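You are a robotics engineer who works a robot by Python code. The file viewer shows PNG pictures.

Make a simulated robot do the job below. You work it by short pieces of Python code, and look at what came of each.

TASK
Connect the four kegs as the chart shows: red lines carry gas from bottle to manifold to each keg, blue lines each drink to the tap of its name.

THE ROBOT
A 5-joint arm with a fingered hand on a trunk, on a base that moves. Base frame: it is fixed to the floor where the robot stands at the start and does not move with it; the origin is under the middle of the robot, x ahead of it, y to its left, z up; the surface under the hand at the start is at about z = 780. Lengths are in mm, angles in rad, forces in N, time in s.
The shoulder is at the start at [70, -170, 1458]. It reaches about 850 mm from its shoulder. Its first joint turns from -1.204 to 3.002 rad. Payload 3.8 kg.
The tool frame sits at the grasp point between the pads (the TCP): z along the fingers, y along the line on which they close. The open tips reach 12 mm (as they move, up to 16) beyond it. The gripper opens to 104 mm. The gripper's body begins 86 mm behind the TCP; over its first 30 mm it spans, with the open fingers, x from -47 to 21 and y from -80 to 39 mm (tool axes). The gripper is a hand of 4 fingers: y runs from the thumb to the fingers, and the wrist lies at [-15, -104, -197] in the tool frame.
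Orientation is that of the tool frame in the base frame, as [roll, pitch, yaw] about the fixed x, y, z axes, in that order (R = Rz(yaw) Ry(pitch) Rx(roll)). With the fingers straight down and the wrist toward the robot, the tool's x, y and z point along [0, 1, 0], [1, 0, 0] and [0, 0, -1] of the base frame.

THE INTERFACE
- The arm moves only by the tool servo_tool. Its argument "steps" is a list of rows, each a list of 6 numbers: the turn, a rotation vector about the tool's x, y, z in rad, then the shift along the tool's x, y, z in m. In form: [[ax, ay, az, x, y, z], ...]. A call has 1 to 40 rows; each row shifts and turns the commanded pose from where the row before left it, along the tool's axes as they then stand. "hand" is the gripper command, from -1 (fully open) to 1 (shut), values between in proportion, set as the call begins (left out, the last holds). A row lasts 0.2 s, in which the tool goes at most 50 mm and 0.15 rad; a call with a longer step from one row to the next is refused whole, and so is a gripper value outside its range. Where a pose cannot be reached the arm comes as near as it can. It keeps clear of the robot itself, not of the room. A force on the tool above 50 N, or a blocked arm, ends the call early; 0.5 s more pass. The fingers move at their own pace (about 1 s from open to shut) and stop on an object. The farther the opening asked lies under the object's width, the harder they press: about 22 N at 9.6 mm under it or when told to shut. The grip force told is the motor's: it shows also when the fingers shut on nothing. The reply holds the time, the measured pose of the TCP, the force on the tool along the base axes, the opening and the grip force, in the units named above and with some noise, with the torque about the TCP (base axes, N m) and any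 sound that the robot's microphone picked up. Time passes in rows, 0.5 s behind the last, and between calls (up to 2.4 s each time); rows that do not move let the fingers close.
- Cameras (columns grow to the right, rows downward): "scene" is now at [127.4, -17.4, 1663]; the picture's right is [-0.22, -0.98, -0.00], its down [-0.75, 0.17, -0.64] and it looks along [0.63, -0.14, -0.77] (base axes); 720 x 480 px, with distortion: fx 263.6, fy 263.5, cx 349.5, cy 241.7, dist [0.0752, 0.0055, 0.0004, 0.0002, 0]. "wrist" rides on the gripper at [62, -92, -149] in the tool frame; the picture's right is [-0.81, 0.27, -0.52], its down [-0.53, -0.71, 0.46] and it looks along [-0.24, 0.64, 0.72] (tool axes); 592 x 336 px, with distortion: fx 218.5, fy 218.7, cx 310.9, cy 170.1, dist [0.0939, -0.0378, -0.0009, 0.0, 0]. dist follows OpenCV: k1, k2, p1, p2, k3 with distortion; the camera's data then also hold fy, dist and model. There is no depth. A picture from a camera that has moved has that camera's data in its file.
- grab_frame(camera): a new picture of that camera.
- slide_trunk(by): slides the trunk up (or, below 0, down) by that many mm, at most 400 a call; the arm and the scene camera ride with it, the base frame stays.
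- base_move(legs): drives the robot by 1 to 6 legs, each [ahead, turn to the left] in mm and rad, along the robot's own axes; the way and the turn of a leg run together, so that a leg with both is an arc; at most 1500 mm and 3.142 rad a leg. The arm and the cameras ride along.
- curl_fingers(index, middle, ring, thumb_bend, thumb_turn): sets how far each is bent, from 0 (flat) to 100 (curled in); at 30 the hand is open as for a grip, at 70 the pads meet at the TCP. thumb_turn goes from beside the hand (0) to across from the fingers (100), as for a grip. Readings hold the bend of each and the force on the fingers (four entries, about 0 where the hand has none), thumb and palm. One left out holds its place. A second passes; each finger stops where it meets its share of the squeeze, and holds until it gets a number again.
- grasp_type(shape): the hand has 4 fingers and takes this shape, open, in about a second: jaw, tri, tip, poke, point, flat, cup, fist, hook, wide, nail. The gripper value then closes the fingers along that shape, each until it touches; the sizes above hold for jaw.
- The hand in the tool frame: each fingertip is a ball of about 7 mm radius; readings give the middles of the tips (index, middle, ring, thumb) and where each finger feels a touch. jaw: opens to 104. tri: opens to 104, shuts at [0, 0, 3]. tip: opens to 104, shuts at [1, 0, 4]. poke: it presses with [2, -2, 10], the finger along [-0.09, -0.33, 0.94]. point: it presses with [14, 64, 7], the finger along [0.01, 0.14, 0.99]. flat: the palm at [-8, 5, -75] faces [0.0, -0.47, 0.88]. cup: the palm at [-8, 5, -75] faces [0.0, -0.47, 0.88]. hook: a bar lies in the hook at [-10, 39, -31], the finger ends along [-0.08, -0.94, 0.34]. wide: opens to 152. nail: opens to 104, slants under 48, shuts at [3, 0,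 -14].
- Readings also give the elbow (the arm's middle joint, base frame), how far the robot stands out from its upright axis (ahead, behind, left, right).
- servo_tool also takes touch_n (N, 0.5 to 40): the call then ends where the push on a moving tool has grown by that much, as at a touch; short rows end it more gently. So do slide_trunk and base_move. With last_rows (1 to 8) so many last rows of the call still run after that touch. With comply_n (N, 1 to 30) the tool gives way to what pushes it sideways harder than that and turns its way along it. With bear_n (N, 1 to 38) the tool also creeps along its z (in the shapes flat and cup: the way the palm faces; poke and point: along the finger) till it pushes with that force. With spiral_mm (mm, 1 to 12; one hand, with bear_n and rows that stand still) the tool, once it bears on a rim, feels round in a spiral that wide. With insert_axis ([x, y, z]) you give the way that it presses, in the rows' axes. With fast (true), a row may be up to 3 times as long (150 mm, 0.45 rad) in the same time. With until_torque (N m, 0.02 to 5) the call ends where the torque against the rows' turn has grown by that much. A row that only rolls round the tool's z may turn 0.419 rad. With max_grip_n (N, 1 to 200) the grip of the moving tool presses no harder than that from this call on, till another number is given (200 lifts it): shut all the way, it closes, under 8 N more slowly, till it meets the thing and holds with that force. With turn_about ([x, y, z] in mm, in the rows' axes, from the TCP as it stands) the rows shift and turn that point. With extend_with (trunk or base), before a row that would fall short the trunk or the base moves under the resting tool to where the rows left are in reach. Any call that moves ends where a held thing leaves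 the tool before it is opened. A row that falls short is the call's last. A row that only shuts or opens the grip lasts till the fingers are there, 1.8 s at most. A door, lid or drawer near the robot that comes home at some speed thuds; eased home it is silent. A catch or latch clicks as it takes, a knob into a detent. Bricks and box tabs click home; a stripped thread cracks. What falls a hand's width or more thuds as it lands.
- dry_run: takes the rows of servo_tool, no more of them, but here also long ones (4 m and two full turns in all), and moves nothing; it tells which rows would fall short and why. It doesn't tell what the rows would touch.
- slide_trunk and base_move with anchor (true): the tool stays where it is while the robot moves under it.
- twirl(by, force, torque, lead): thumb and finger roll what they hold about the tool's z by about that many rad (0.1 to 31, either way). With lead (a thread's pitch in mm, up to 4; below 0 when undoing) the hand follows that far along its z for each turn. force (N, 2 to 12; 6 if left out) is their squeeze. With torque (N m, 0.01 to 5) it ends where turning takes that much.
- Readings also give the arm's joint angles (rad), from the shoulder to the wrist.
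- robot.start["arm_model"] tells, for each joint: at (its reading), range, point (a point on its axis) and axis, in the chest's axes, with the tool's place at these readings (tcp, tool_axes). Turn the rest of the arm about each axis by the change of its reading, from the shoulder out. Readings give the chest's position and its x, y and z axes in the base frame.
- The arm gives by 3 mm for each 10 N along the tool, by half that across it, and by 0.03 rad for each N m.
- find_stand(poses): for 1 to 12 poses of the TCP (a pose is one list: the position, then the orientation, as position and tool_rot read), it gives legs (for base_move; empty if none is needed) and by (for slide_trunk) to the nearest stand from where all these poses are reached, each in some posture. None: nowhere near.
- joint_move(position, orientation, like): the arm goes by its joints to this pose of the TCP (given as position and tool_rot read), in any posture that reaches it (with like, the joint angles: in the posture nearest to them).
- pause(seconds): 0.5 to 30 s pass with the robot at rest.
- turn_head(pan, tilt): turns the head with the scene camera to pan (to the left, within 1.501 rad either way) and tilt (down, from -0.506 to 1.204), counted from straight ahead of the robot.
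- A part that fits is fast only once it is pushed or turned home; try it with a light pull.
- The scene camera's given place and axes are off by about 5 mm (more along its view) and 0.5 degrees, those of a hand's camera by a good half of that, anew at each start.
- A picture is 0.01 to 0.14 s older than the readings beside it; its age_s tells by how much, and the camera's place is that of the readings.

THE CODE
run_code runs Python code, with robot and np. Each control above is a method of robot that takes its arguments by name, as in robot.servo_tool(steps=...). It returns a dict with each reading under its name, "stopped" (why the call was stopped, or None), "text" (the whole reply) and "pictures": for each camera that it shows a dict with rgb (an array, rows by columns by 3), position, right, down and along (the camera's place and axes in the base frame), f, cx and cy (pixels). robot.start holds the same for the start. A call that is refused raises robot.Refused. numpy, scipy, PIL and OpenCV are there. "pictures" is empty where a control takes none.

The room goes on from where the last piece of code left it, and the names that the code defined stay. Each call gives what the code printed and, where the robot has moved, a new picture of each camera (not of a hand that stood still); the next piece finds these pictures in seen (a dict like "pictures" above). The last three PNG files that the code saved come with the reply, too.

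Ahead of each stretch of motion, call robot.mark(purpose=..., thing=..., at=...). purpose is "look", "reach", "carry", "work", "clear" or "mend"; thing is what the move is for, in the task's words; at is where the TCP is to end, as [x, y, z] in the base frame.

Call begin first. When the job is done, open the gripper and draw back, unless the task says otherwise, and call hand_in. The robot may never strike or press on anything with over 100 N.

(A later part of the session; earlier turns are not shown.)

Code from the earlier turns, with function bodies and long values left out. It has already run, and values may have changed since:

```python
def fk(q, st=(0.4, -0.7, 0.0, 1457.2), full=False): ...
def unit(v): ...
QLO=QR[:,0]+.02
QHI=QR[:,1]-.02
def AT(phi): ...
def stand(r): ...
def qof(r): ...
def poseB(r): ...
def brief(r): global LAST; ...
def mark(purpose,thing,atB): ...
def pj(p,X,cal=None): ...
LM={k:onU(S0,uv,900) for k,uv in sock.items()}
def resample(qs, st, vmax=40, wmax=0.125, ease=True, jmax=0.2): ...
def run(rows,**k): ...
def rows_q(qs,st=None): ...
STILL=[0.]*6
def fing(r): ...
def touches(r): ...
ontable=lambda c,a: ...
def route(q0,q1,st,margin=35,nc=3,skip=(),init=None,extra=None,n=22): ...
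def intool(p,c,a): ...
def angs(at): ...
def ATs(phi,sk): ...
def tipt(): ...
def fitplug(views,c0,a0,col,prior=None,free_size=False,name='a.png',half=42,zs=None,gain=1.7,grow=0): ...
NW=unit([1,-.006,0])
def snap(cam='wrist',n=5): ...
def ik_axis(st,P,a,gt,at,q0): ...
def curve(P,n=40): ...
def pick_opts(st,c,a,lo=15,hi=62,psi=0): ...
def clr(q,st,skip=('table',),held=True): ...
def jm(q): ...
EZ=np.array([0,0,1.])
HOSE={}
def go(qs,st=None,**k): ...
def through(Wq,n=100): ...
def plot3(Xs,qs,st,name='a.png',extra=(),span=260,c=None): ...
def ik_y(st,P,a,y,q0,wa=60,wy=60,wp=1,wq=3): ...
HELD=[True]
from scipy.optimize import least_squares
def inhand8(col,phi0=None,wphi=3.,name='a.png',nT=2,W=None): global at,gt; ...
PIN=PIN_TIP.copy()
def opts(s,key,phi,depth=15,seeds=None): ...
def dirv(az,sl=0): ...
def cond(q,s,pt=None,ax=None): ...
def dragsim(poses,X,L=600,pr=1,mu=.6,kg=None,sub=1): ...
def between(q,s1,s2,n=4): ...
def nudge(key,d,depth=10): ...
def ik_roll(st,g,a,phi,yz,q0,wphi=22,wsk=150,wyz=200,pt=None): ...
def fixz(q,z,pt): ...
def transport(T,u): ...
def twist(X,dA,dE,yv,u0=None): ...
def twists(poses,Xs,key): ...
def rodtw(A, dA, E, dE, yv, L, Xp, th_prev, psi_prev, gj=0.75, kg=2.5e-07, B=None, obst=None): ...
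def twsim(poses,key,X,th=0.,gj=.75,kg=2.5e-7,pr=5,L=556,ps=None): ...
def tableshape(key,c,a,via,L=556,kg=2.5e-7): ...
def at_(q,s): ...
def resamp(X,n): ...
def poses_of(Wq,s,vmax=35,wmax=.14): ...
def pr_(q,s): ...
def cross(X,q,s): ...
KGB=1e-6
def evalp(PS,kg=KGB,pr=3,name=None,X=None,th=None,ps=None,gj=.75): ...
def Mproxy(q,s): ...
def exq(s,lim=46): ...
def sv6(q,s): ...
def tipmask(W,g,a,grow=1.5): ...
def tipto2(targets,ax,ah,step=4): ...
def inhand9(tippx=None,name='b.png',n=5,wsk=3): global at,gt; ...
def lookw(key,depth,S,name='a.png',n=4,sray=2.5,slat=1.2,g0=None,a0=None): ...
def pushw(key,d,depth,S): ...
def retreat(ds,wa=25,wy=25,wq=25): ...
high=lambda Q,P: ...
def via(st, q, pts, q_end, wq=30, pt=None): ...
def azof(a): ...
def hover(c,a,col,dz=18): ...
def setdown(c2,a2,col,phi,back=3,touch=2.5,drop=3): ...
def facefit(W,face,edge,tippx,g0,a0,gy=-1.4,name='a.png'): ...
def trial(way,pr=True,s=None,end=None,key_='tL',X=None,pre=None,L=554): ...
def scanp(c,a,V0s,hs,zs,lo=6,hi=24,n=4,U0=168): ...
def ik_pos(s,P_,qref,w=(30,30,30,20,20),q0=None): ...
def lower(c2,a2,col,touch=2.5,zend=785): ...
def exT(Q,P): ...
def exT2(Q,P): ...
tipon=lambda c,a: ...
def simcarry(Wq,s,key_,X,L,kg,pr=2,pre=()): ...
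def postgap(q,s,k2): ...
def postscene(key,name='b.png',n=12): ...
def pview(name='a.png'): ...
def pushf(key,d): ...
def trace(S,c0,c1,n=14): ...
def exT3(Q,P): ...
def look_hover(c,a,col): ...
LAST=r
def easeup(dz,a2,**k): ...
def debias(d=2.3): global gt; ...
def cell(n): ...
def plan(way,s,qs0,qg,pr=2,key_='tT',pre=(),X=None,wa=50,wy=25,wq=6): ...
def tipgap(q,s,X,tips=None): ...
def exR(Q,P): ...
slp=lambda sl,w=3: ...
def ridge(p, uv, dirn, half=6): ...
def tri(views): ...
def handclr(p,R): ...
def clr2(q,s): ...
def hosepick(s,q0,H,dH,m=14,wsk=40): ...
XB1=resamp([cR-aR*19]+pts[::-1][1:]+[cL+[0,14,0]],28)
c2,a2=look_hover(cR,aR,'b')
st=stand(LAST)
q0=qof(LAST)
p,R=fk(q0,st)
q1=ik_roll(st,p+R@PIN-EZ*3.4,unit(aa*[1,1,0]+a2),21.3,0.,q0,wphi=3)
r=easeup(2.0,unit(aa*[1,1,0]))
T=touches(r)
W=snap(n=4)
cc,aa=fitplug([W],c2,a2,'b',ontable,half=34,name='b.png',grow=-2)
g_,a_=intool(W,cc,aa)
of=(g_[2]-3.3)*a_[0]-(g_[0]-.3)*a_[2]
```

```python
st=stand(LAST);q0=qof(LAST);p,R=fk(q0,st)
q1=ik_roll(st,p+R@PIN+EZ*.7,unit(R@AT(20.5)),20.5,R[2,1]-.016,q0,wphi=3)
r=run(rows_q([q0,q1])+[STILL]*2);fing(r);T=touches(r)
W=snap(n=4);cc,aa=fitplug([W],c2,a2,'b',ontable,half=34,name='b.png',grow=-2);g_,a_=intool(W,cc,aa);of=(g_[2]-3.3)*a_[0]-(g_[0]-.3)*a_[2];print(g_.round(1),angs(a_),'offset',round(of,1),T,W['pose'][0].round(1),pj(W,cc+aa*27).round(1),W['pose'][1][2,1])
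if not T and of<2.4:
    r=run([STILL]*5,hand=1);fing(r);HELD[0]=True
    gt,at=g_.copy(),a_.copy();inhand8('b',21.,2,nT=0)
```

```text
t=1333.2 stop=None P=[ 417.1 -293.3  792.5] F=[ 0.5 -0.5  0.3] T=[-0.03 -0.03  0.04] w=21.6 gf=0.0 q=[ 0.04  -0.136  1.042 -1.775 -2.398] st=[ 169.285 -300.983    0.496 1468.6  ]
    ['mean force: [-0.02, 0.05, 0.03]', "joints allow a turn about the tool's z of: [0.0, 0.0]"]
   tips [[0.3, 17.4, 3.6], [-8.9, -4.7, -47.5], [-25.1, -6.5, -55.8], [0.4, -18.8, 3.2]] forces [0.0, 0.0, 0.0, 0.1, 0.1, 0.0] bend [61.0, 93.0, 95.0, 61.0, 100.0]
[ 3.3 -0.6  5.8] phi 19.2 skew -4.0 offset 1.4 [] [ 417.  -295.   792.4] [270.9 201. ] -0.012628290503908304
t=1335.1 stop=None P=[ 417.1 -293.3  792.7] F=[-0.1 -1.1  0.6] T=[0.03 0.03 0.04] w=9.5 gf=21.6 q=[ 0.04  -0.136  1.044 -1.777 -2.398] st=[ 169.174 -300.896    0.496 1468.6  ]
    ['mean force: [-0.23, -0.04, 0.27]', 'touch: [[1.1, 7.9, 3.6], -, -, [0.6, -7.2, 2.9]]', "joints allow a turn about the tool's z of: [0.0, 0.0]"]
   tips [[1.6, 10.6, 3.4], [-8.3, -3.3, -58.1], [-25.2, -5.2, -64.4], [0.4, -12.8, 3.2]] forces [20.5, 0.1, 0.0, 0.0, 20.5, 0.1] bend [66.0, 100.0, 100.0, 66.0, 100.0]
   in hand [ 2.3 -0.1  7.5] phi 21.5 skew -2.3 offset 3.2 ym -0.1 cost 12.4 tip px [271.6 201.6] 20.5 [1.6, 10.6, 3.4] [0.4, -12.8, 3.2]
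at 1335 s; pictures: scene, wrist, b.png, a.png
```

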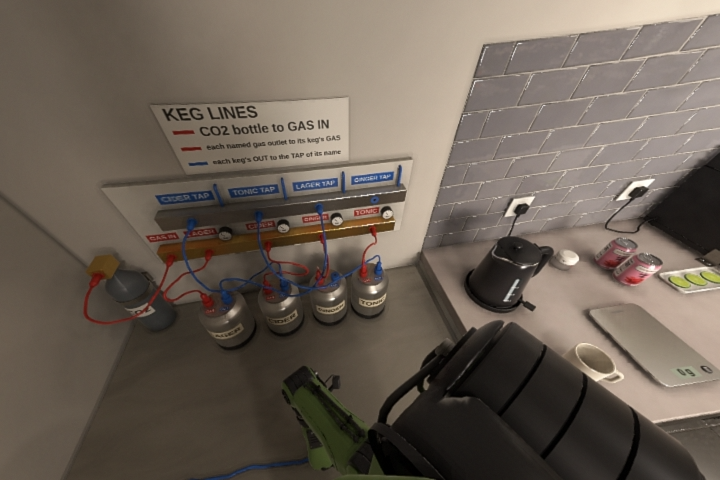

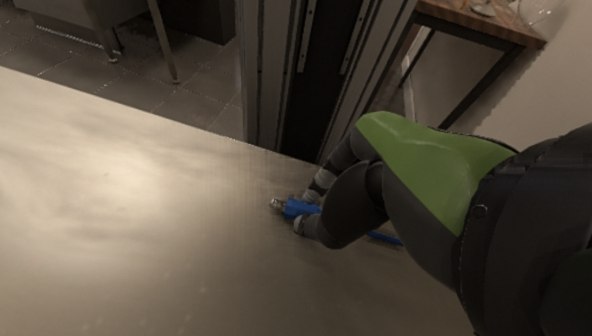

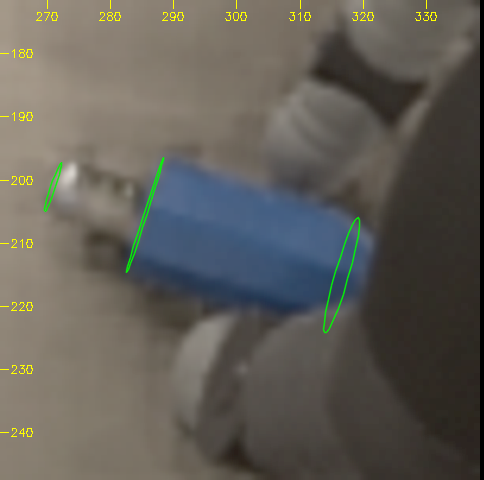

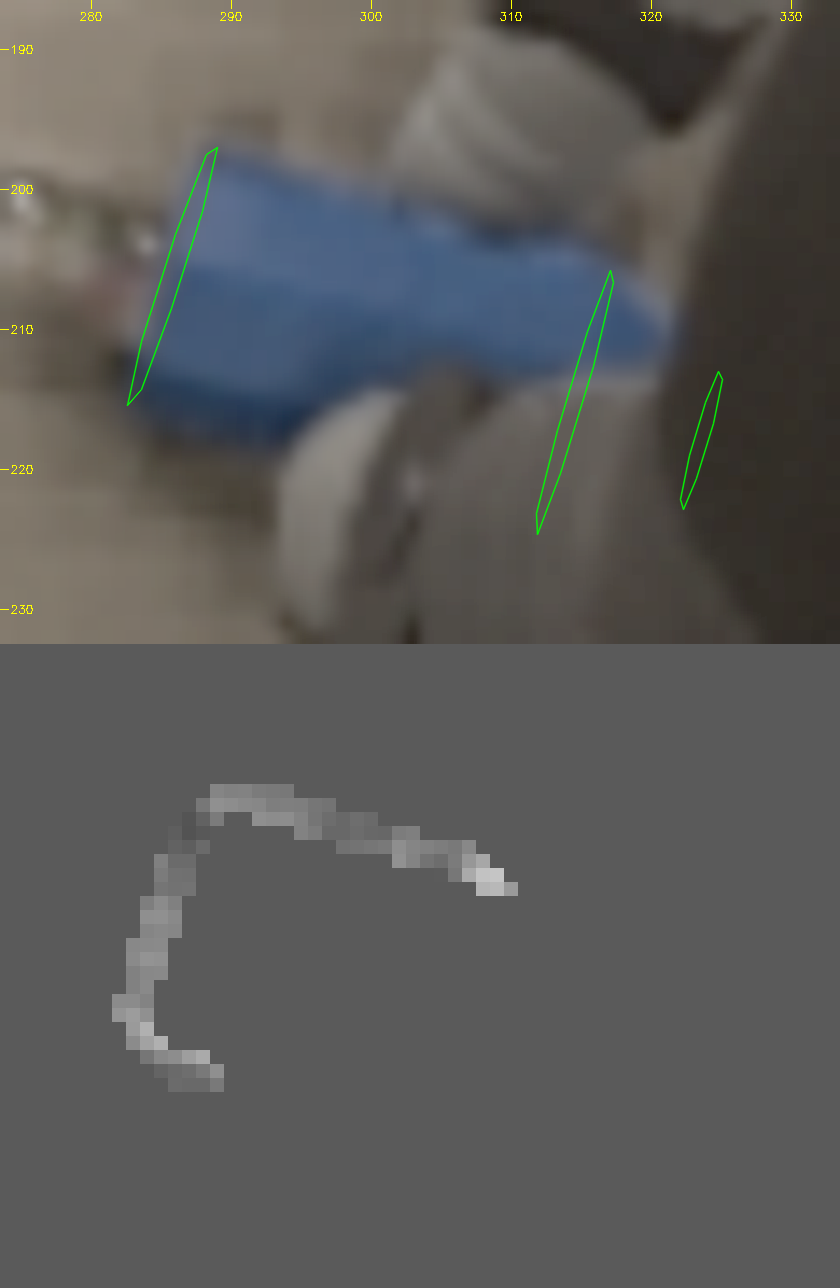

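```python
gt,at=np.array([3.1,-.8,6.]),ATs(21,-2);key='tG'
st=stand(LAST);q0=qof(LAST);p,R=fk(q0,st);s2=(st[0],st[1],st[2],1402.);sT=(st[0],st[1],.69,1402.)
qT=opts(sT,'tG',21,depth=-16,seeds=[[-.5,1.45,.8,1.3,-1.8]])[0];print(qT.round(2),[(q.round(2),clr(q,sT)[:2],round(cond(q,sT)),fk(q,sT)[1][:,1].round(2)) for ph in (14,18,22,26) for q in opts(sT,'tG',ph,seeds=[qT])])
def exG(Q,P):
    T=np.array([(lambda p,R:p+R@tipt())(*fk(q,sT)) for q in Q]);return np.r_[np.maximum(0,np.minimum(1200-P[:,2],(P[:,0]-690)*1.5)),np.maximum(0,T[:,0]-902)*2,np.maximum(0,np.minimum(P[:,1]+500,(P[:,0]-700)*1.5))*.6,np.maximum(0,Q[:,3]-1.4)*300]
qu=ik_y(st,p+R@gt+[4,0,14],R@at,R[:,1],q0,wa=80,wy=80,wq=3)
qL=np.array([-.6,.45,1.88,0.,-2.44])
A1=[q0,qu,[-.07,-.07,1.4,-1.5,-2.38],[-.25,.03,1.72,-1.1,-2.41],[-.45,.2,1.88,-.55,-2.45],qL]
B=route(qL,qT,sT,margin=42,nc=4,extra=exG,init=[[-.7,.8,1.85,.5,-2.35],[-.75,1.15,1.7,.85,-2.2],[-.7,1.45,1.45,1.05,-2.05],[-.6,1.55,1.1,1.2,-1.9]],n=26)
PS=poses_of(A1,st)+between(qL,st,s2,2)+between(qL,s2,sT,3)+poses_of(list(B[::6])+[qT],sT)
for q in list(B[::12])+[B[-1]]: p,R=fk(q,sT);print(q.round(2),(p+R@gt).round(),(R@at).round(2),R[:,1].round(2),clr(q,sT,())[:2],round(sv6(q,sT)))
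Xs=dragsim(PS,XB1,L=590,pr=2,kg=KGB,mu=.45)
plot3(Xs[::2]+[Xs[-1]],[qT],sT,span=420,c=(680,-200,1000),extra=[curve(HOSE[k],45) for k in ('R1','R2','R3','B4','B3','R4','B2')])
```

```text
[-0.23  1.22  0.71  1.49 -1.76] [(array([-0.72,  1.68,  0.77,  1.28, -1.88]), (12, 'tapbar'), 69, array([-0.  , -0.03, -1.  ])), (array([-0.62,  1.59,  0.8 ,  1.26, -1.84]), (16, 'tapbar'), 62, array([ 0.  ,  0.1 , -0.99])), (array([-0.51,  1.49,  0.82,  1.25, -1.79]), (20, 'tapbar'), 48, array([ 0.  ,  0.26, -0.97])), (array([-0.36,  1.36,  0.8 ,  1.28, -1.73]), (23, 'tapbar'), 28, array([ 0.  ,  0.45, -0.89]))]
[-0.6   0.45  1.88  0.   -2.44] [ 668. -265.  979.] [ 0.87 -0.48 -0.14] [ 0.04  0.41 -0.91] (113, 'kegG') 91
[-0.77  0.33  1.86  0.37 -2.58] [ 584. -280.  991.] [ 0.91 -0.41 -0.1 ] [ 0.11  0.54 -0.83] (104, 'self') 95
[-0.88  0.25  1.88  0.74 -2.7 ] [ 521. -295. 1057.] [ 0.92 -0.39  0.01] [ 0.26  0.7  -0.66] (90, 'self') 103
[-0.93  0.24  1.85  1.05 -2.8 ] [ 480. -322. 1102.] [ 0.91 -0.39  0.15] [ 0.38  0.78 -0.5 ] (90, 'self') 112
[-0.92  0.35  1.74  1.25 -2.86] [ 467. -351. 1104.] [ 0.9  -0.31  0.3 ] [ 0.39  0.81 -0.45] (106, 'self') 118
[-0.85  0.58  1.55  1.36 -2.88] [ 502. -382. 1081.] [ 0.89 -0.13  0.44] [ 0.33  0.79 -0.52] (130, 'table') 121
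[-0.74  0.91  1.31  1.41 -2.86] [ 600. -416. 1078.] [0.8  0.14 0.58] [ 0.32  0.68 -0.66] (101, 'counter') 133
[-0.58  1.27  1.07  1.43 -2.76] [ 739. -440. 1146.] [0.67 0.35 0.66] [ 0.42  0.51 -0.75] (17, 'x6') 162
[-0.41  1.54  0.87  1.45 -2.56] [ 845. -451. 1276.] [0.61 0.41 0.67] [ 0.54  0.36 -0.76] (32, 'tapbar') 176
[-0.28  1.58  0.75  1.47 -2.23] [ 887. -477. 1344.] [0.78 0.25 0.58] [ 0.46  0.34 -0.82] (38, 'tubes') 169
[-0.23  1.22  0.71  1.49 -1.76] [ 875. -506. 1204.] [ 1.   -0.03  0.03] [ 0.    0.63 -0.77] (25, 'x6') 147
[ 436. -296.  805.] [-0.05 -1.   -0.06] My 19 Mflat 4 tail [456. 311. 780.] az 88 sl 3 hand 22 (17, 'self')
[ 492. -292.  801.] [-0.07 -0.98 -0.17] My 20 Mflat 22 tail [456. 311. 780.] az 88 sl 3 hand 20 (21, 'self')
[ 548. -294.  812.] [-0.04 -0.96 -0.27] My 21 Mflat 34 tail [455. 298. 780.] az 89 sl 3 hand 19 (32, 'self')
[ 594. -302.  844.] [ 0.05 -0.93 -0.35] My 21 Mflat 45 tail [453. 274. 780.] az 96 sl 3 hand 18 (47, 'self')
[ 629. -317.  884.] [ 0.18 -0.9  -0.39] My 18 Mflat 54 tail [456. 240. 780.] az 103 sl 3 hand 16 (66, 'self')
[ 655. -329.  931.] [ 0.34 -0.86 -0.37] My 10 Mflat 61 tail [465. 202. 780.] az 108 sl 3 hand 14 (76, 'self')
[ 666. -346.  975.] [ 0.52 -0.8  -0.3 ] My 1 Mflat 65 tail [478. 163. 780.] az 108 sl 3 hand 11 (91, 'self')
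[ 668. -360. 1020.] [ 0.68 -0.7  -0.19] My -6 Mflat 66 tail [491. 123. 780.] az 106 sl 3 hand 9 (109, 'self')
[ 665. -362. 1012.] [ 0.76 -0.64 -0.14] My -16 Mflat 59 tail [497. 104. 780.] az 105 sl 3 hand 7 (113, 'kegG')
[ 668. -330.  979.] [ 0.8  -0.59 -0.14] My -33 Mflat 41 tail [496. 105. 780.] az 105 sl 4 hand 5 (104, 'kegG')
[ 668. -265.  979.] [ 0.87 -0.48 -0.14] My -42 Mflat 28 tail [496. 106. 780.] az 106 sl 4 hand 5 (113, 'kegG')
[ 604. -278.  980.] [ 0.9  -0.42 -0.12] My -40 Mflat 31 tail [496. 107. 780.] az 107 sl 4 hand 5 (108, 'self')
[ 550. -285. 1022.] [ 0.92 -0.39 -0.05] My -40 Mflat 46 tail [495. 107. 780.] az 109 sl 4 hand 3 (97, 'self')
[ 507. -303. 1074.] [ 0.92 -0.39  0.05] My -42 Mflat 52 tail [498. 107. 780.] az 104 sl 3 hand 2 (86, 'self')
[ 468. -338. 1108.] [ 0.9  -0.36  0.23] My -43 Mflat 50 tail [503.  80. 780.] az 77 sl 3 hand 2 (98, 'self')
[ 491. -376. 1086.] [ 0.89 -0.17  0.42] My -32 Mflat 49 tail [496.  55. 780.] az 78 sl 3 hand 5 (128, 'self')
[ 551. -402. 1073.] [0.85 0.02 0.53] My -17 Mflat 51 tail [491.  34. 780.] az 86 sl 3 hand 8 (112, 'counter')
[ 615. -419. 1081.] [0.79 0.16 0.59] My -6 Mflat 51 tail [488.  -2. 780.] az 96 sl 3 hand 11 (102, 'counter')
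[ 676. -431. 1105.] [0.73 0.27 0.63] My 2 Mflat 50 tail [496. -52. 780.] az 106 sl 3 hand 13 (66, 'x6')
[ 732. -439. 1141.] [0.67 0.34 0.66] My 8 Mflat 48 tail [ 517. -109.  780.] az 115 sl 3 hand 15 (19, 'x6')
[ 782. -444. 1187.] [0.63 0.39 0.67] My 11 Mflat 46 tail [ 551. -172.  778.] az 122 sl 6 hand 15 (-12, 'x6')
[ 823. -448. 1241.] [0.61 0.42 0.67] My 13 Mflat 46 tail [ 597. -237.  777.] az 128 sl 15 hand 16 (42, 'x6')
[ 858. -454. 1299.] [0.62 0.4  0.67] My 11 Mflat 47 tail [ 661. -309.  776.] az 132 sl 32 hand 15 (39, 'tapbar')
[ 885. -474. 1343.] [0.75 0.27 0.6 ] My 3 Mflat 54 tail [ 723. -372.  779.] az 135 sl 59 hand 13 (39, 'tubes')
[ 891. -492. 1321.] [0.88 0.13 0.45] My -14 Mflat 52 tail [ 725. -374.  773.] az 106 sl 51 hand 9 (30, 'tubes')
[ 888. -503. 1268.] [0.97 0.03 0.25] My -35 Mflat 51 tail [ 725. -374.  774.] az 102 sl 20 hand 4 (21, 'tapbar')
[ 875. -506. 1204.] [ 1.   -0.03  0.03] My -50 Mflat 44 tail [ 724. -373.  779.] az 102 sl 3 hand 1 (25, 'x6')
at 1335 s; pictures: a.png
```

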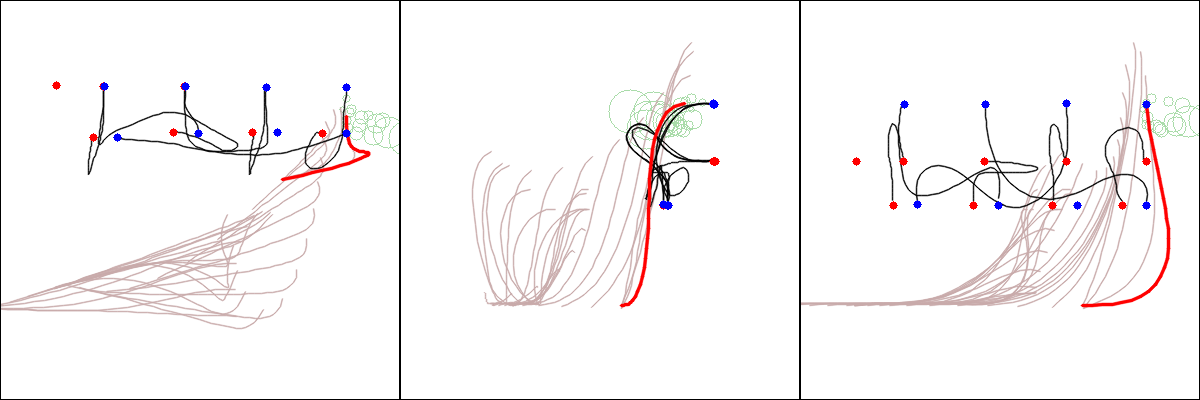

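```python
for h,z in ((.6,1380),(.62,1400),(.66,1420),(.68,1440),(.7,1468),(.76,1468)):
    s=(st[0],st[1],h,z);o=[]
    for ph,d in ((21,-16),(21,3),(15,-16),(15,3)):
        q,e=ik_axis(s,LM[key]-NW*(27-d),NW,gt,ATs(ph,-1.5),[-.6,1.55,.9,1.15,-1.85]);o.append((round(fk(q,s)[1][1,1],2),round(q[3],2),round(cond(q,s)),round(e)))
    print(h,z,q.round(2),o)
```

```text
0.6 1380 [-0.69  1.76  0.91  1.22 -1.81] [(np.float64(0.37), np.float64(1.25), 42, 0), (np.float64(0.17), np.float64(1.17), 56, 0), (np.float64(0.15), np.float64(1.26), 64, 0), (np.float64(-0.01), np.float64(1.22), 66, 0)]
0.62 1400 [-0.72  1.74  0.9   1.2  -1.84] [(np.float64(0.34), np.float64(1.24), 45, 0), (np.float64(0.15), np.float64(1.15), 58, 0), (np.float64(0.12), np.float64(1.25), 66, 0), (np.float64(-0.03), np.float64(1.2), 69, 0)]
0.66 1420 [-0.73  1.67  0.86  1.21 -1.88] [(np.float64(0.36), np.float64(1.28), 43, 0), (np.float64(0.16), np.float64(1.19), 57, 0), (np.float64(0.13), np.float64(1.28), 66, 0), (np.float64(-0.02), np.float64(1.21), 70, 0)]
0.68 1440 [-0.77  1.66  0.85  1.19 -1.9 ] [(np.float64(0.3), np.float64(1.26), 48, 0), (np.float64(0.12), np.float64(1.16), 59, 0), (np.float64(0.09), np.float64(1.25), 69, 0), (np.float64(-0.06), np.float64(1.19), 73, 0)]
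0.7 1468 [-0.83  1.65  0.86  1.12 -1.93] [(np.float64(0.19), np.float64(1.19), 55, 0), (np.float64(0.03), np.float64(1.1), 64, 0), (np.float64(0.01), np.float64(1.19), 74, 0), (np.float64(-0.13), np.float64(1.12), 76, 0)]
0.76 1468 [-0.79  1.55  0.75  1.23 -1.95] [(np.float64(0.32), np.float64(1.36), 44, 0), (np.float64(0.15), np.float64(1.24), 55, 0), (np.float64(0.1), np.float64(1.31), 66, 0), (np.float64(-0.05), np.float64(1.23), 72, 0)]
at 1335 s; pictures: none, as the robot has not moved
```

```python
sT=(st[0],st[1],.75,st[3])
qT,e=ik_axis(sT,LM[key]-NW*(27+16),NW,gt,ATs(20,-1.5),[-.6,1.45,.75,1.25,-1.9]);print(qT.round(2),fk(qT,sT)[1][:,1].round(2))
def wayq(s,way,q):
    out=[]
    for P_,a_,y_ in way: q=ik_y(s,P_,a_,y_,q,wa=30,wy=40,wq=6);out.append(q)
    return out
qA=np.array([-.07,-.07,1.4,-1.55,-2.38]);qB=np.array([-.25,.03,1.72,-1.1,-2.41]);qC=np.array([-.5,.2,1.88,-.55,-2.45])
Wend=wayq(sT,[((640,-330,1040),(.8,-.55,-.15),(0,.4,-.9)),((690,-440,1150),(.97,-.2,-.05),(0,.4,-.9)),((760,-505,1200),(1,0,0),(0,.3,-.95)),((830,-512,1205),(1,0,0),(0,.3,-.95))],np.array([-.7,.55,1.8,.1,-2.4]))
print(np.round(Wend,2))
for nm,first,rest in (('early',[q0,qu,qA],[qA,qB+[-.1,.04,0,0,0],qC+[-.12,.08,-.02,0,0]]+Wend+[qT]),('late',[q0,qu,qA,qB,qC,[-.68,.45,1.85,.1,-2.45]],[np.array([-.68,.45,1.85,.1,-2.45])]+Wend[1:]+[qT])):
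    PS=poses_of(first,st)+between(first[-1],st,sT,4)+poses_of(rest,sT);print(nm)
    Xs=dragsim(PS,XB1,L=590,pr=2,kg=KGB,mu=.45);print(max(q[3] for q,s in PS),min(round(sv6(q,s)) for q,s in PS))
    plot3(Xs[::2]+[Xs[-1]],[qT],sT,name='a.png' if nm=='early' else 'b.png',span=420,c=(680,-200,1000),extra=[curve(HOSE[k],45) for k in ('R1','R2','R3','B4','B3','R4','B2')])
```

```text
[-0.58  1.36  0.75  1.32 -1.92] [-0.02  0.26 -0.97]
[[-0.77  0.73  1.6   0.62 -2.34]
 [-0.72  1.11  1.08  1.49 -2.32]
 [-0.68  1.28  0.77  1.67 -2.19]
 [-0.58  1.31  0.71  1.5  -2.02]]
early
[ 436. -296.  808.] [-0.05 -1.   -0.06] My 21 Mflat 4 tail [456. 310. 780.] az 88 sl 3 hand 23 (16, 'self')
[ 492. -298.  808.] [-0.07 -0.98 -0.16] My 22 Mflat 21 tail [456. 304. 780.] az 88 sl 3 hand 21 (22, 'self')
[ 520. -276.  807.] [-0.   -0.98 -0.21] My 24 Mflat 8 tail [458. 315. 780.] az 83 sl 4 hand 23 (28, 'self')
[ 514. -232.  807.] [ 0.12 -0.97 -0.21] My 25 Mflat 4 tail [468. 340. 780.] az 65 sl 4 hand 24 (28, 'self')
[ 529. -219.  813.] [ 0.21 -0.94 -0.26] My 23 Mflat 26 tail [471. 348. 780.] az 59 sl 3 hand 20 (38, 'self')
[ 567. -243.  836.] [ 0.31 -0.9  -0.31] My 27 Mflat 34 tail [460. 335. 780.] az 81 sl 3 hand 20 (64, 'self')
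[ 592. -277.  867.] [ 0.47 -0.83 -0.3 ] My 29 Mflat 41 tail [455. 294. 780.] az 95 sl 3 hand 20 (79, 'self')
[ 608. -296.  908.] [ 0.65 -0.72 -0.26] My 28 Mflat 49 tail [459. 255. 780.] az 99 sl 3 hand 19 (95, 'self')
[ 628. -298.  949.] [ 0.79 -0.58 -0.21] My 20 Mflat 59 tail [464. 224. 780.] az 101 sl 3 hand 16 (112, 'self')
[ 635. -309.  987.] [ 0.9  -0.4  -0.17] My 10 Mflat 67 tail [471. 183. 780.] az 101 sl 3 hand 13 (130, 'self')
[ 639. -326. 1029.] [ 0.98 -0.18 -0.11] My -2 Mflat 72 tail [481. 130. 780.] az 99 sl 3 hand 10 (133, 'kegG')
[ 647. -351. 1076.] [ 1.    0.04 -0.  ] My -14 Mflat 73 tail [493.  59. 780.] az 99 sl 3 hand 7 (112, 'x6')
[ 665. -400. 1119.] [0.97 0.23 0.1 ] My -21 Mflat 72 tail [509. -34. 780.] az 101 sl 3 hand 5 (73, 'x6')
[ 699. -449. 1154.] [0.93 0.32 0.15] My -19 Mflat 72 tail [ 529. -123.  779.] az 105 sl 5 hand 6 (48, 'x6')
[ 742. -493. 1186.] [0.93 0.34 0.13] My -14 Mflat 75 tail [ 555. -205.  778.] az 110 sl 9 hand 7 (28, 'x6')
[ 804. -509. 1205.] [0.97 0.22 0.08] My -11 Mflat 76 tail [ 578. -256.  777.] az 119 sl 13 hand 7 (30, 'x6')
[ 874. -507. 1203.] [1.   0.01 0.01] My -7 Mflat 75 tail [ 594. -279.  777.] az 131 sl 13 hand 9 (43, 'x6')
1.6642242093982587 89
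late
[ 436. -296.  805.] [-0.05 -1.   -0.06] My 19 Mflat 4 tail [456. 311. 780.] az 88 sl 3 hand 22 (17, 'self')
[ 493. -297.  803.] [-0.07 -0.98 -0.16] My 21 Mflat 21 tail [456. 307. 780.] az 88 sl 3 hand 20 (22, 'self')
[ 547. -300.  816.] [-0.04 -0.96 -0.27] My 21 Mflat 33 tail [454. 292. 780.] az 89 sl 3 hand 19 (34, 'self')
[ 594. -304.  846.] [ 0.05 -0.94 -0.35] My 21 Mflat 45 tail [453. 272. 780.] az 95 sl 3 hand 18 (48, 'self')
[ 628. -318.  883.] [ 0.18 -0.9  -0.39] My 18 Mflat 54 tail [455. 239. 780.] az 103 sl 3 hand 16 (66, 'self')
[ 641. -340.  925.] [ 0.35 -0.87 -0.36] My 12 Mflat 60 tail [465. 200. 780.] az 107 sl 3 hand 14 (78, 'self')
[ 642. -361.  963.] [ 0.53 -0.8  -0.29] My 5 Mflat 63 tail [476. 161. 780.] az 106 sl 3 hand 12 (93, 'self')
[ 637. -373. 1006.] [ 0.7  -0.69 -0.2 ] My -2 Mflat 66 tail [486. 125. 780.] az 103 sl 3 hand 10 (110, 'self')
[ 637. -347. 1028.] [ 0.81 -0.56 -0.15] My -15 Mflat 62 tail [491. 107. 780.] az 101 sl 3 hand 7 (118, 'self')
[ 639. -287. 1028.] [ 0.88 -0.46 -0.15] My -30 Mflat 52 tail [491. 108. 780.] az 101 sl 4 hand 4 (118, 'self')
[ 636. -259. 1049.] [ 0.94 -0.31 -0.1 ] My -33 Mflat 51 tail [491. 108. 780.] az 101 sl 4 hand 4 (125, 'x3')
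[ 632. -283. 1085.] [ 0.99 -0.12  0.01] My -28 Mflat 62 tail [491. 108. 780.] az 101 sl 3 hand 4 (116, 'x3')
[ 640. -337. 1107.] [0.99 0.09 0.11] My -24 Mflat 69 tail [500.  53. 780.] az 98 sl 3 hand 5 (109, 'x6')
[ 665. -398. 1127.] [0.96 0.23 0.15] My -23 Mflat 70 tail [515. -36. 779.] az 100 sl 4 hand 5 (72, 'x6')
[ 699. -450. 1154.] [0.93 0.32 0.15] My -19 Mflat 72 tail [ 534. -123.  779.] az 104 sl 5 hand 6 (49, 'x6')
[ 742. -493. 1186.] [0.93 0.34 0.13] My -14 Mflat 75 tail [ 559. -205.  778.] az 109 sl 9 hand 7 (28, 'x6')
[ 805. -509. 1205.] [0.97 0.21 0.08] My -11 Mflat 76 tail [ 580. -254.  777.] az 118 sl 13 hand 7 (30, 'x6')
[ 874. -507. 1203.] [1.   0.01 0.01] My -7 Mflat 75 tail [ 596. -277.  777.] az 131 sl 13 hand 9 (43, 'x6')
1.6641891048487183 91
at 1335 s; pictures: a.png, b.png
```

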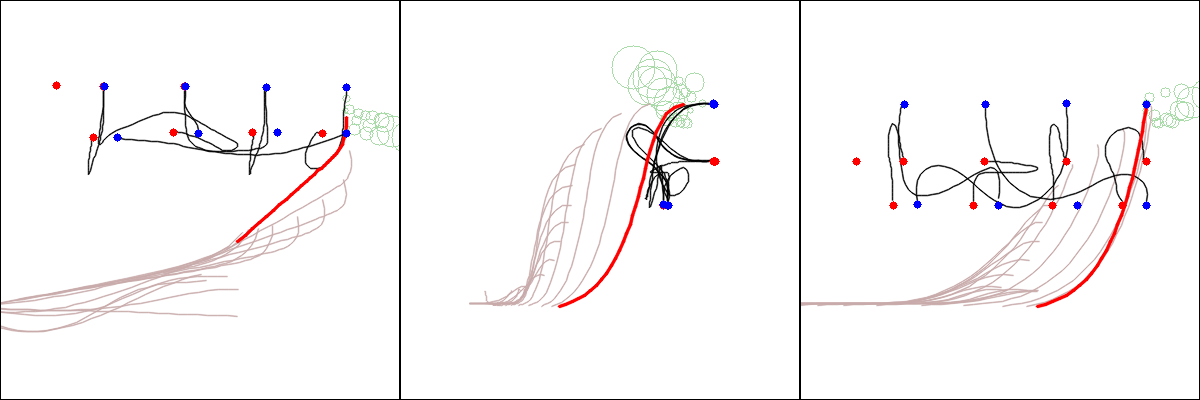

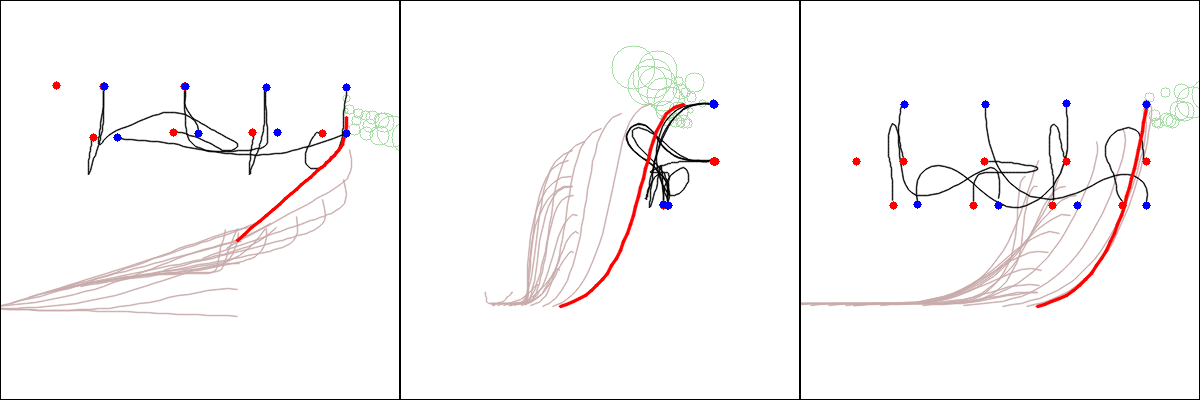

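```python
for c_,az,sl in (((605,-288),131,15),((605,-288),131,22),((620,-275),125,18),((640,-256),121,19),((625,-290),112,18)):
    a_=dirv(az,sl);c_=np.r_[c_,783+27*np.sin(np.radians(sl))]
    print(c_.round(),az,sl,[(h,z,round(ph),round(q[4],2)) for h in (.55,.75,.95) for z in (1400,1468) for ph,q in pick_opts((st[0],st[1],h,z),c_-a_*2.5,a_,-6,44) if jm(q)>.08])
def ik_yl(s,P_,a,y,q0,wa=30,wy=40,wq=6,q4=1.33):
    q0=np.array(q0,float)
    def f(q):
        p,R=fk(q,s);return np.r_[p+R@gt-np.array(P_,float),wa*(R@at-unit(a)),wy*(R[:,1]-unit(y)),wq*(q-q0),max(0,q[3]-q4)*400]
    return least_squares(f,np.clip(q0,QLO+.1,QHI-.1),bounds=(QLO+.06,QHI-.06)).x
qL=np.array([-.62,.42,1.86,0.,-2.45]);q=qL;Wend=[]
for P_,a_,y_ in (((700,-370,1120),(.97,-.2,-.05),(0,.4,-.9)),((745,-440,1200),(1,0,0),(0,.3,-.95)),((820,-495,1215),(1,0,0),(0,.3,-.95))):
    q=ik_yl(sT,P_,a_,y_,q);Wend.append(q)
first=[q0,qu,qA,qB,qC,qL];rest=[qL]+Wend+[qT];print(np.round(rest,2))
PS=poses_of(first,st)+between(first[-1],st,sT,4)+poses_of(rest,sT)
Xs=dragsim(PS,XB1,L=590,pr=2,kg=KGB,mu=.45);print(max(q[3] for q,s in PS),min(round(sv6(q,s)) for q,s in PS),min(clr(q,s)[:3] for q,s in PS[8:]))
```

```text
[ 605. -288.  790.] 131 15 [(0.55, 1400, 3, np.float64(-0.1)), (0.55, 1468, 3, np.float64(-0.13)), (0.75, 1400, 6, np.float64(0.22)), (0.75, 1468, 6, np.float64(0.21)), (0.95, 1400, 12, np.float64(0.7)), (0.95, 1468, 12, np.float64(0.55))]
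[ 605. -288.  793.] 131 22 [(0.55, 1400, 10, np.float64(-0.16)), (0.55, 1468, 10, np.float64(-0.12)), (0.75, 1400, 13, np.float64(0.24)), (0.75, 1468, 13, np.float64(0.16)), (0.95, 1400, 19, np.float64(0.72)), (0.95, 1468, 19, np.float64(0.58))]
[ 620. -275.  791.] 125 18 [(0.55, 1400, 10, np.float64(0.03)), (0.55, 1468, 11, np.float64(-0.0)), (0.75, 1400, 12, np.float64(0.35)), (0.75, 1468, 13, np.float64(0.28)), (0.95, 1400, 17, np.float64(0.76)), (0.95, 1468, 18, np.float64(0.63))]
[ 640. -256.  792.] 121 19 [(0.55, 1400, 14, np.float64(0.1)), (0.55, 1468, 15, np.float64(0.07)), (0.75, 1400, 15, np.float64(0.42)), (0.75, 1468, 16, np.float64(0.35)), (0.95, 1400, 19, np.float64(0.84)), (0.95, 1468, 20, np.float64(0.71))]
[ 625. -290.  791.] 112 18 [(0.55, 1400, 17, np.float64(0.27)), (0.55, 1468, 18, np.float64(0.3)), (0.75, 1400, 20, np.float64(0.67)), (0.75, 1468, 21, np.float64(0.58)), (0.95, 1400, 30, np.float64(1.14)), (0.95, 1468, 28, np.float64(0.98))]
[[-0.62  0.42  1.86  0.   -2.45]
 [-0.7   1.04  1.33  1.11 -2.29]
 [-0.78  1.41  1.06  1.36 -2.51]
 [-0.7   1.43  0.81  1.35 -2.33]
 [-0.58  1.36  0.75  1.32 -1.92]]
[ 435. -296.  805.] [-0.05 -1.   -0.06] My 19 Mflat 4 tail [456. 311. 780.] az 88 sl 3 hand 23 (17, 'self')
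[ 491. -297.  803.] [-0.07 -0.98 -0.16] My 21 Mflat 21 tail [456. 307. 780.] az 88 sl 3 hand 20 (22, 'self')
[ 545. -300.  815.] [-0.04 -0.96 -0.26] My 21 Mflat 33 tail [455. 293. 780.] az 89 sl 3 hand 19 (33, 'self')
[ 591. -303.  844.] [ 0.04 -0.94 -0.34] My 21 Mflat 44 tail [453. 274. 780.] az 95 sl 3 hand 18 (47, 'self')
[ 625. -316.  879.] [ 0.17 -0.91 -0.38] My 18 Mflat 53 tail [455. 243. 780.] az 102 sl 3 hand 16 (65, 'self')
[ 638. -338.  919.] [ 0.33 -0.87 -0.36] My 13 Mflat 59 tail [463. 204. 780.] az 106 sl 3 hand 14 (76, 'self')
[ 645. -358.  959.] [ 0.5  -0.81 -0.3 ] My 6 Mflat 63 tail [475. 166. 780.] az 106 sl 3 hand 12 (91, 'self')
[ 651. -366. 1004.] [ 0.67 -0.71 -0.21] My -3 Mflat 66 tail [485. 131. 780.] az 105 sl 3 hand 10 (107, 'self')
[ 656. -337. 1027.] [ 0.78 -0.6  -0.16] My -16 Mflat 61 tail [490. 113. 780.] az 104 sl 3 hand 7 (115, 'self')
[ 657. -275. 1027.] [ 0.85 -0.5  -0.16] My -31 Mflat 51 tail [490. 113. 780.] az 104 sl 4 hand 4 (115, 'self')
[ 660. -250. 1043.] [ 0.91 -0.37 -0.15] My -36 Mflat 50 tail [489. 114. 780.] az 104 sl 4 hand 3 (108, 'x3')
[ 667. -279. 1070.] [ 0.98 -0.18 -0.09] My -28 Mflat 62 tail [490. 114. 780.] az 104 sl 3 hand 4 (89, 'x3')
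[ 682. -332. 1097.] [1.   0.04 0.03] My -19 Mflat 71 tail [503.  57. 780.] az 103 sl 3 hand 6 (76, 'x6')
[ 708. -380. 1128.] [0.96 0.24 0.12] My -12 Mflat 72 tail [526. -30. 779.] az 105 sl 4 hand 7 (30, 'x6')
[ 727. -402. 1162.] [0.88 0.41 0.25] My -3 Mflat 71 tail [544. -91. 779.] az 108 sl 5 hand 10 (3, 'x6')
[ 764. -435. 1182.] [0.81 0.5  0.31] My 10 Mflat 68 tail [ 568. -154.  778.] az 113 sl 7 hand 13 (-16, 'x6')
[ 815. -477. 1193.] [0.88 0.38 0.28] My 14 Mflat 67 tail [ 595. -211.  778.] az 117 sl 9 hand 14 (9, 'x6')
[ 857. -498. 1209.] [0.97 0.18 0.18] My 6 Mflat 71 tail [ 618. -251.  777.] az 122 sl 13 hand 12 (41, 'x6')
[ 874. -507. 1203.] [1.   0.01 0.01] My -6 Mflat 76 tail [ 623. -259.  777.] az 124 sl 12 hand 9 (43, 'x6')
1.356231073340172 91 (-16, 'x6', 16)
at 1335 s; pictures: none, as the robot has not moved
```

```python
for q4m in (1.45,1.55):
    q=qL;Wend=[]
    for P_,a_,y_ in (((685,-400,1125),(.97,-.2,-.05),(0,.4,-.9)),((745,-485,1195),(1,0,0),(0,.3,-.95)),((825,-514,1208),(1,0,0),(0,.3,-.95))):
        q=ik_yl(sT,P_,a_,y_,q,q4=q4m);Wend.append(q)
    rest=[qL]+Wend+[qT];print(np.round(rest,2))
    PS=poses_of(first,st)+between(first[-1],st,sT,4)+poses_of(rest,sT)
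    Xs=dragsim(PS,XB1,L=590,pr=0,kg=KGB,mu=.45);t_=unit(Xs[-1][-1]-Xs[-1][-2]);print(Xs[-1][-1].round(),azof(t_),max(q[3] for q,s in PS),min(clr(q,s)[:3] for q,s in PS[8:]),[(R_@at).round(2).tolist() for R_ in [fk(q,sT)[1] for q in Wend]])
    print(robot.dry_run(steps=rows_q(resample(through(first+rest[1:]),st,vmax=45,wmax=.14),st)[:40])['text'][:300])
```

```text
[[-0.62  0.42  1.86  0.   -2.45]
 [-0.73  1.05  1.24  1.27 -2.32]
 [-0.83  1.41  0.92  1.47 -2.51]
 [-0.67  1.38  0.73  1.46 -2.15]
 [-0.58  1.36  0.75  1.32 -1.92]]
[ 605. -269.  777.] 128.2 1.4720625563961098 (6, 'x6', 18) [[0.96, 0.24, 0.12], [0.82, 0.51, 0.26], [0.97, 0.21, 0.12]]
every row is in reach
fingertips at the last pose, as now bent (base frame): [[707.0, -771.0, 1190.0], [657.0, -812.0, 1190.0], [640.0, -807.0, 1194.0], [703.0, -777.0, 1213.0]]
[[-0.62  0.42  1.86  0.   -2.45]
 [-0.73  1.05  1.24  1.27 -2.32]
 [-0.79  1.37  0.89  1.56 -2.37]
 [-0.59  1.31  0.7   1.53 -2.03]
 [-0.58  1.36  0.75  1.32 -1.92]]
[ 603. -271.  777.] 128.7 1.5596697788653089 (15, 'x6', 18) [[0.96, 0.24, 0.12], [0.88, 0.45, 0.18], [0.99, 0.15, 0.06]]
every row is in reach
fingertips at the last pose, as now bent (base frame): [[706.0, -771.0, 1190.0], [657.0, -812.0, 1191.0], [639.0, -806.0, 1194.0], [702.0, -776.0, 1214.0]]
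at 1335 s; pictures: scene, wrist
```

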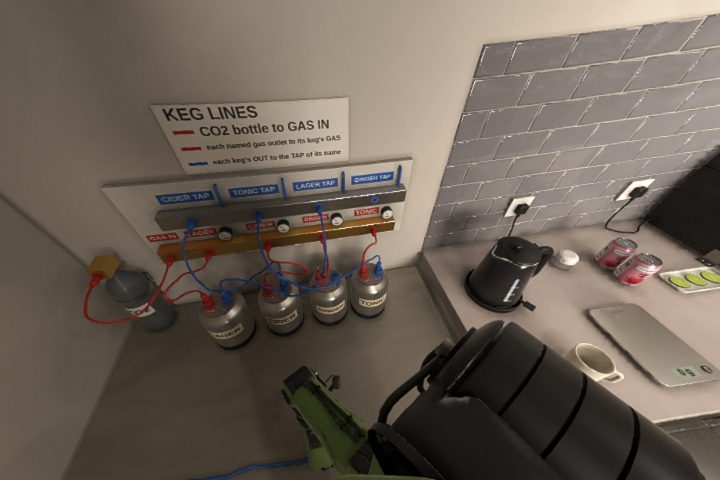

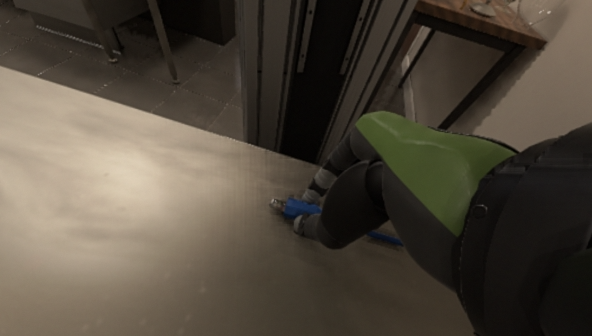

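```python
qs=resample(through(first),st,vmax=34,wmax=.12,jmax=.16);print(len(qs))
mark('carry','the blue GINGER line to the GINGER tap',fk(qT,sT)[0])
r=go(qs);fing(r)
assert not r['stopped']
brief(robot.base_move(legs=[[0,float(.75-stand(LAST)[2])]]));fing(LAST);st=stand(LAST)
inhand8('b',21,4,nT=0,name='b.png')
```

```text
21
t=1339.5 stop=None P=[ 646.2 -366.9 1026.1] F=[-0.7  0.3  0.7] T=[-0.   -0.04 -0.06] w=8.7 gf=22.3 q=[-0.623  0.424  1.868 -0.007 -2.45 ] st=[ 169.311 -301.181    0.496 1468.6  ]
    ['touch: [[1.4, 7.8, 3.8], -, -, [0.1, -7.9, 2.3]]', "joints allow a turn about the tool's z of: [0.0, 0.0]"]
   tips [[1.4, 11.9, 3.9], [-8.3, -3.3, -58.1], [-24.8, -4.6, -64.7], [-0.5, -12.2, 1.8]] forces [20.0, 0.0, 0.0, 0.0, 19.5, 0.0] bend [65.0, 100.0, 100.0, 66.0, 100.0]
t=1341.1 stop=None P=[ 648.  -246.3 1026.3] F=[ 0.5 -1.3 -0.8] T=[-0.01 -0.01  0.  ] w=8.6 gf=21.6 q=[-0.62   0.421  1.866 -0.009 -2.45 ] st=[ 169.25  -301.491    0.748 1468.6  ]
    ['touch: [[1.4, 8.5, 2.9], -, -, [0.1, -7.7, 2.5]]']
   tips [[1.4, 11.9, 3.9], [-8.3, -3.3, -58.1], [-24.8, -4.6, -64.7], [-0.5, -12.2, 1.8]] forces [19.9, 0.0, 0.1, 0.1, 19.9, 0.0] bend [66.0, 100.0, 100.0, 66.0, 100.0]
   in hand [2.5 0.5 9.6] phi 16.0 skew -5.8 offset 5.4 ym 0.4 cost 20.1 tip px [270.4 201.9] 19.9 [1.4, 11.9, 3.9] [-0.5, -12.2, 1.8]
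at 1342 s; pictures: scene, wrist, b.png
```

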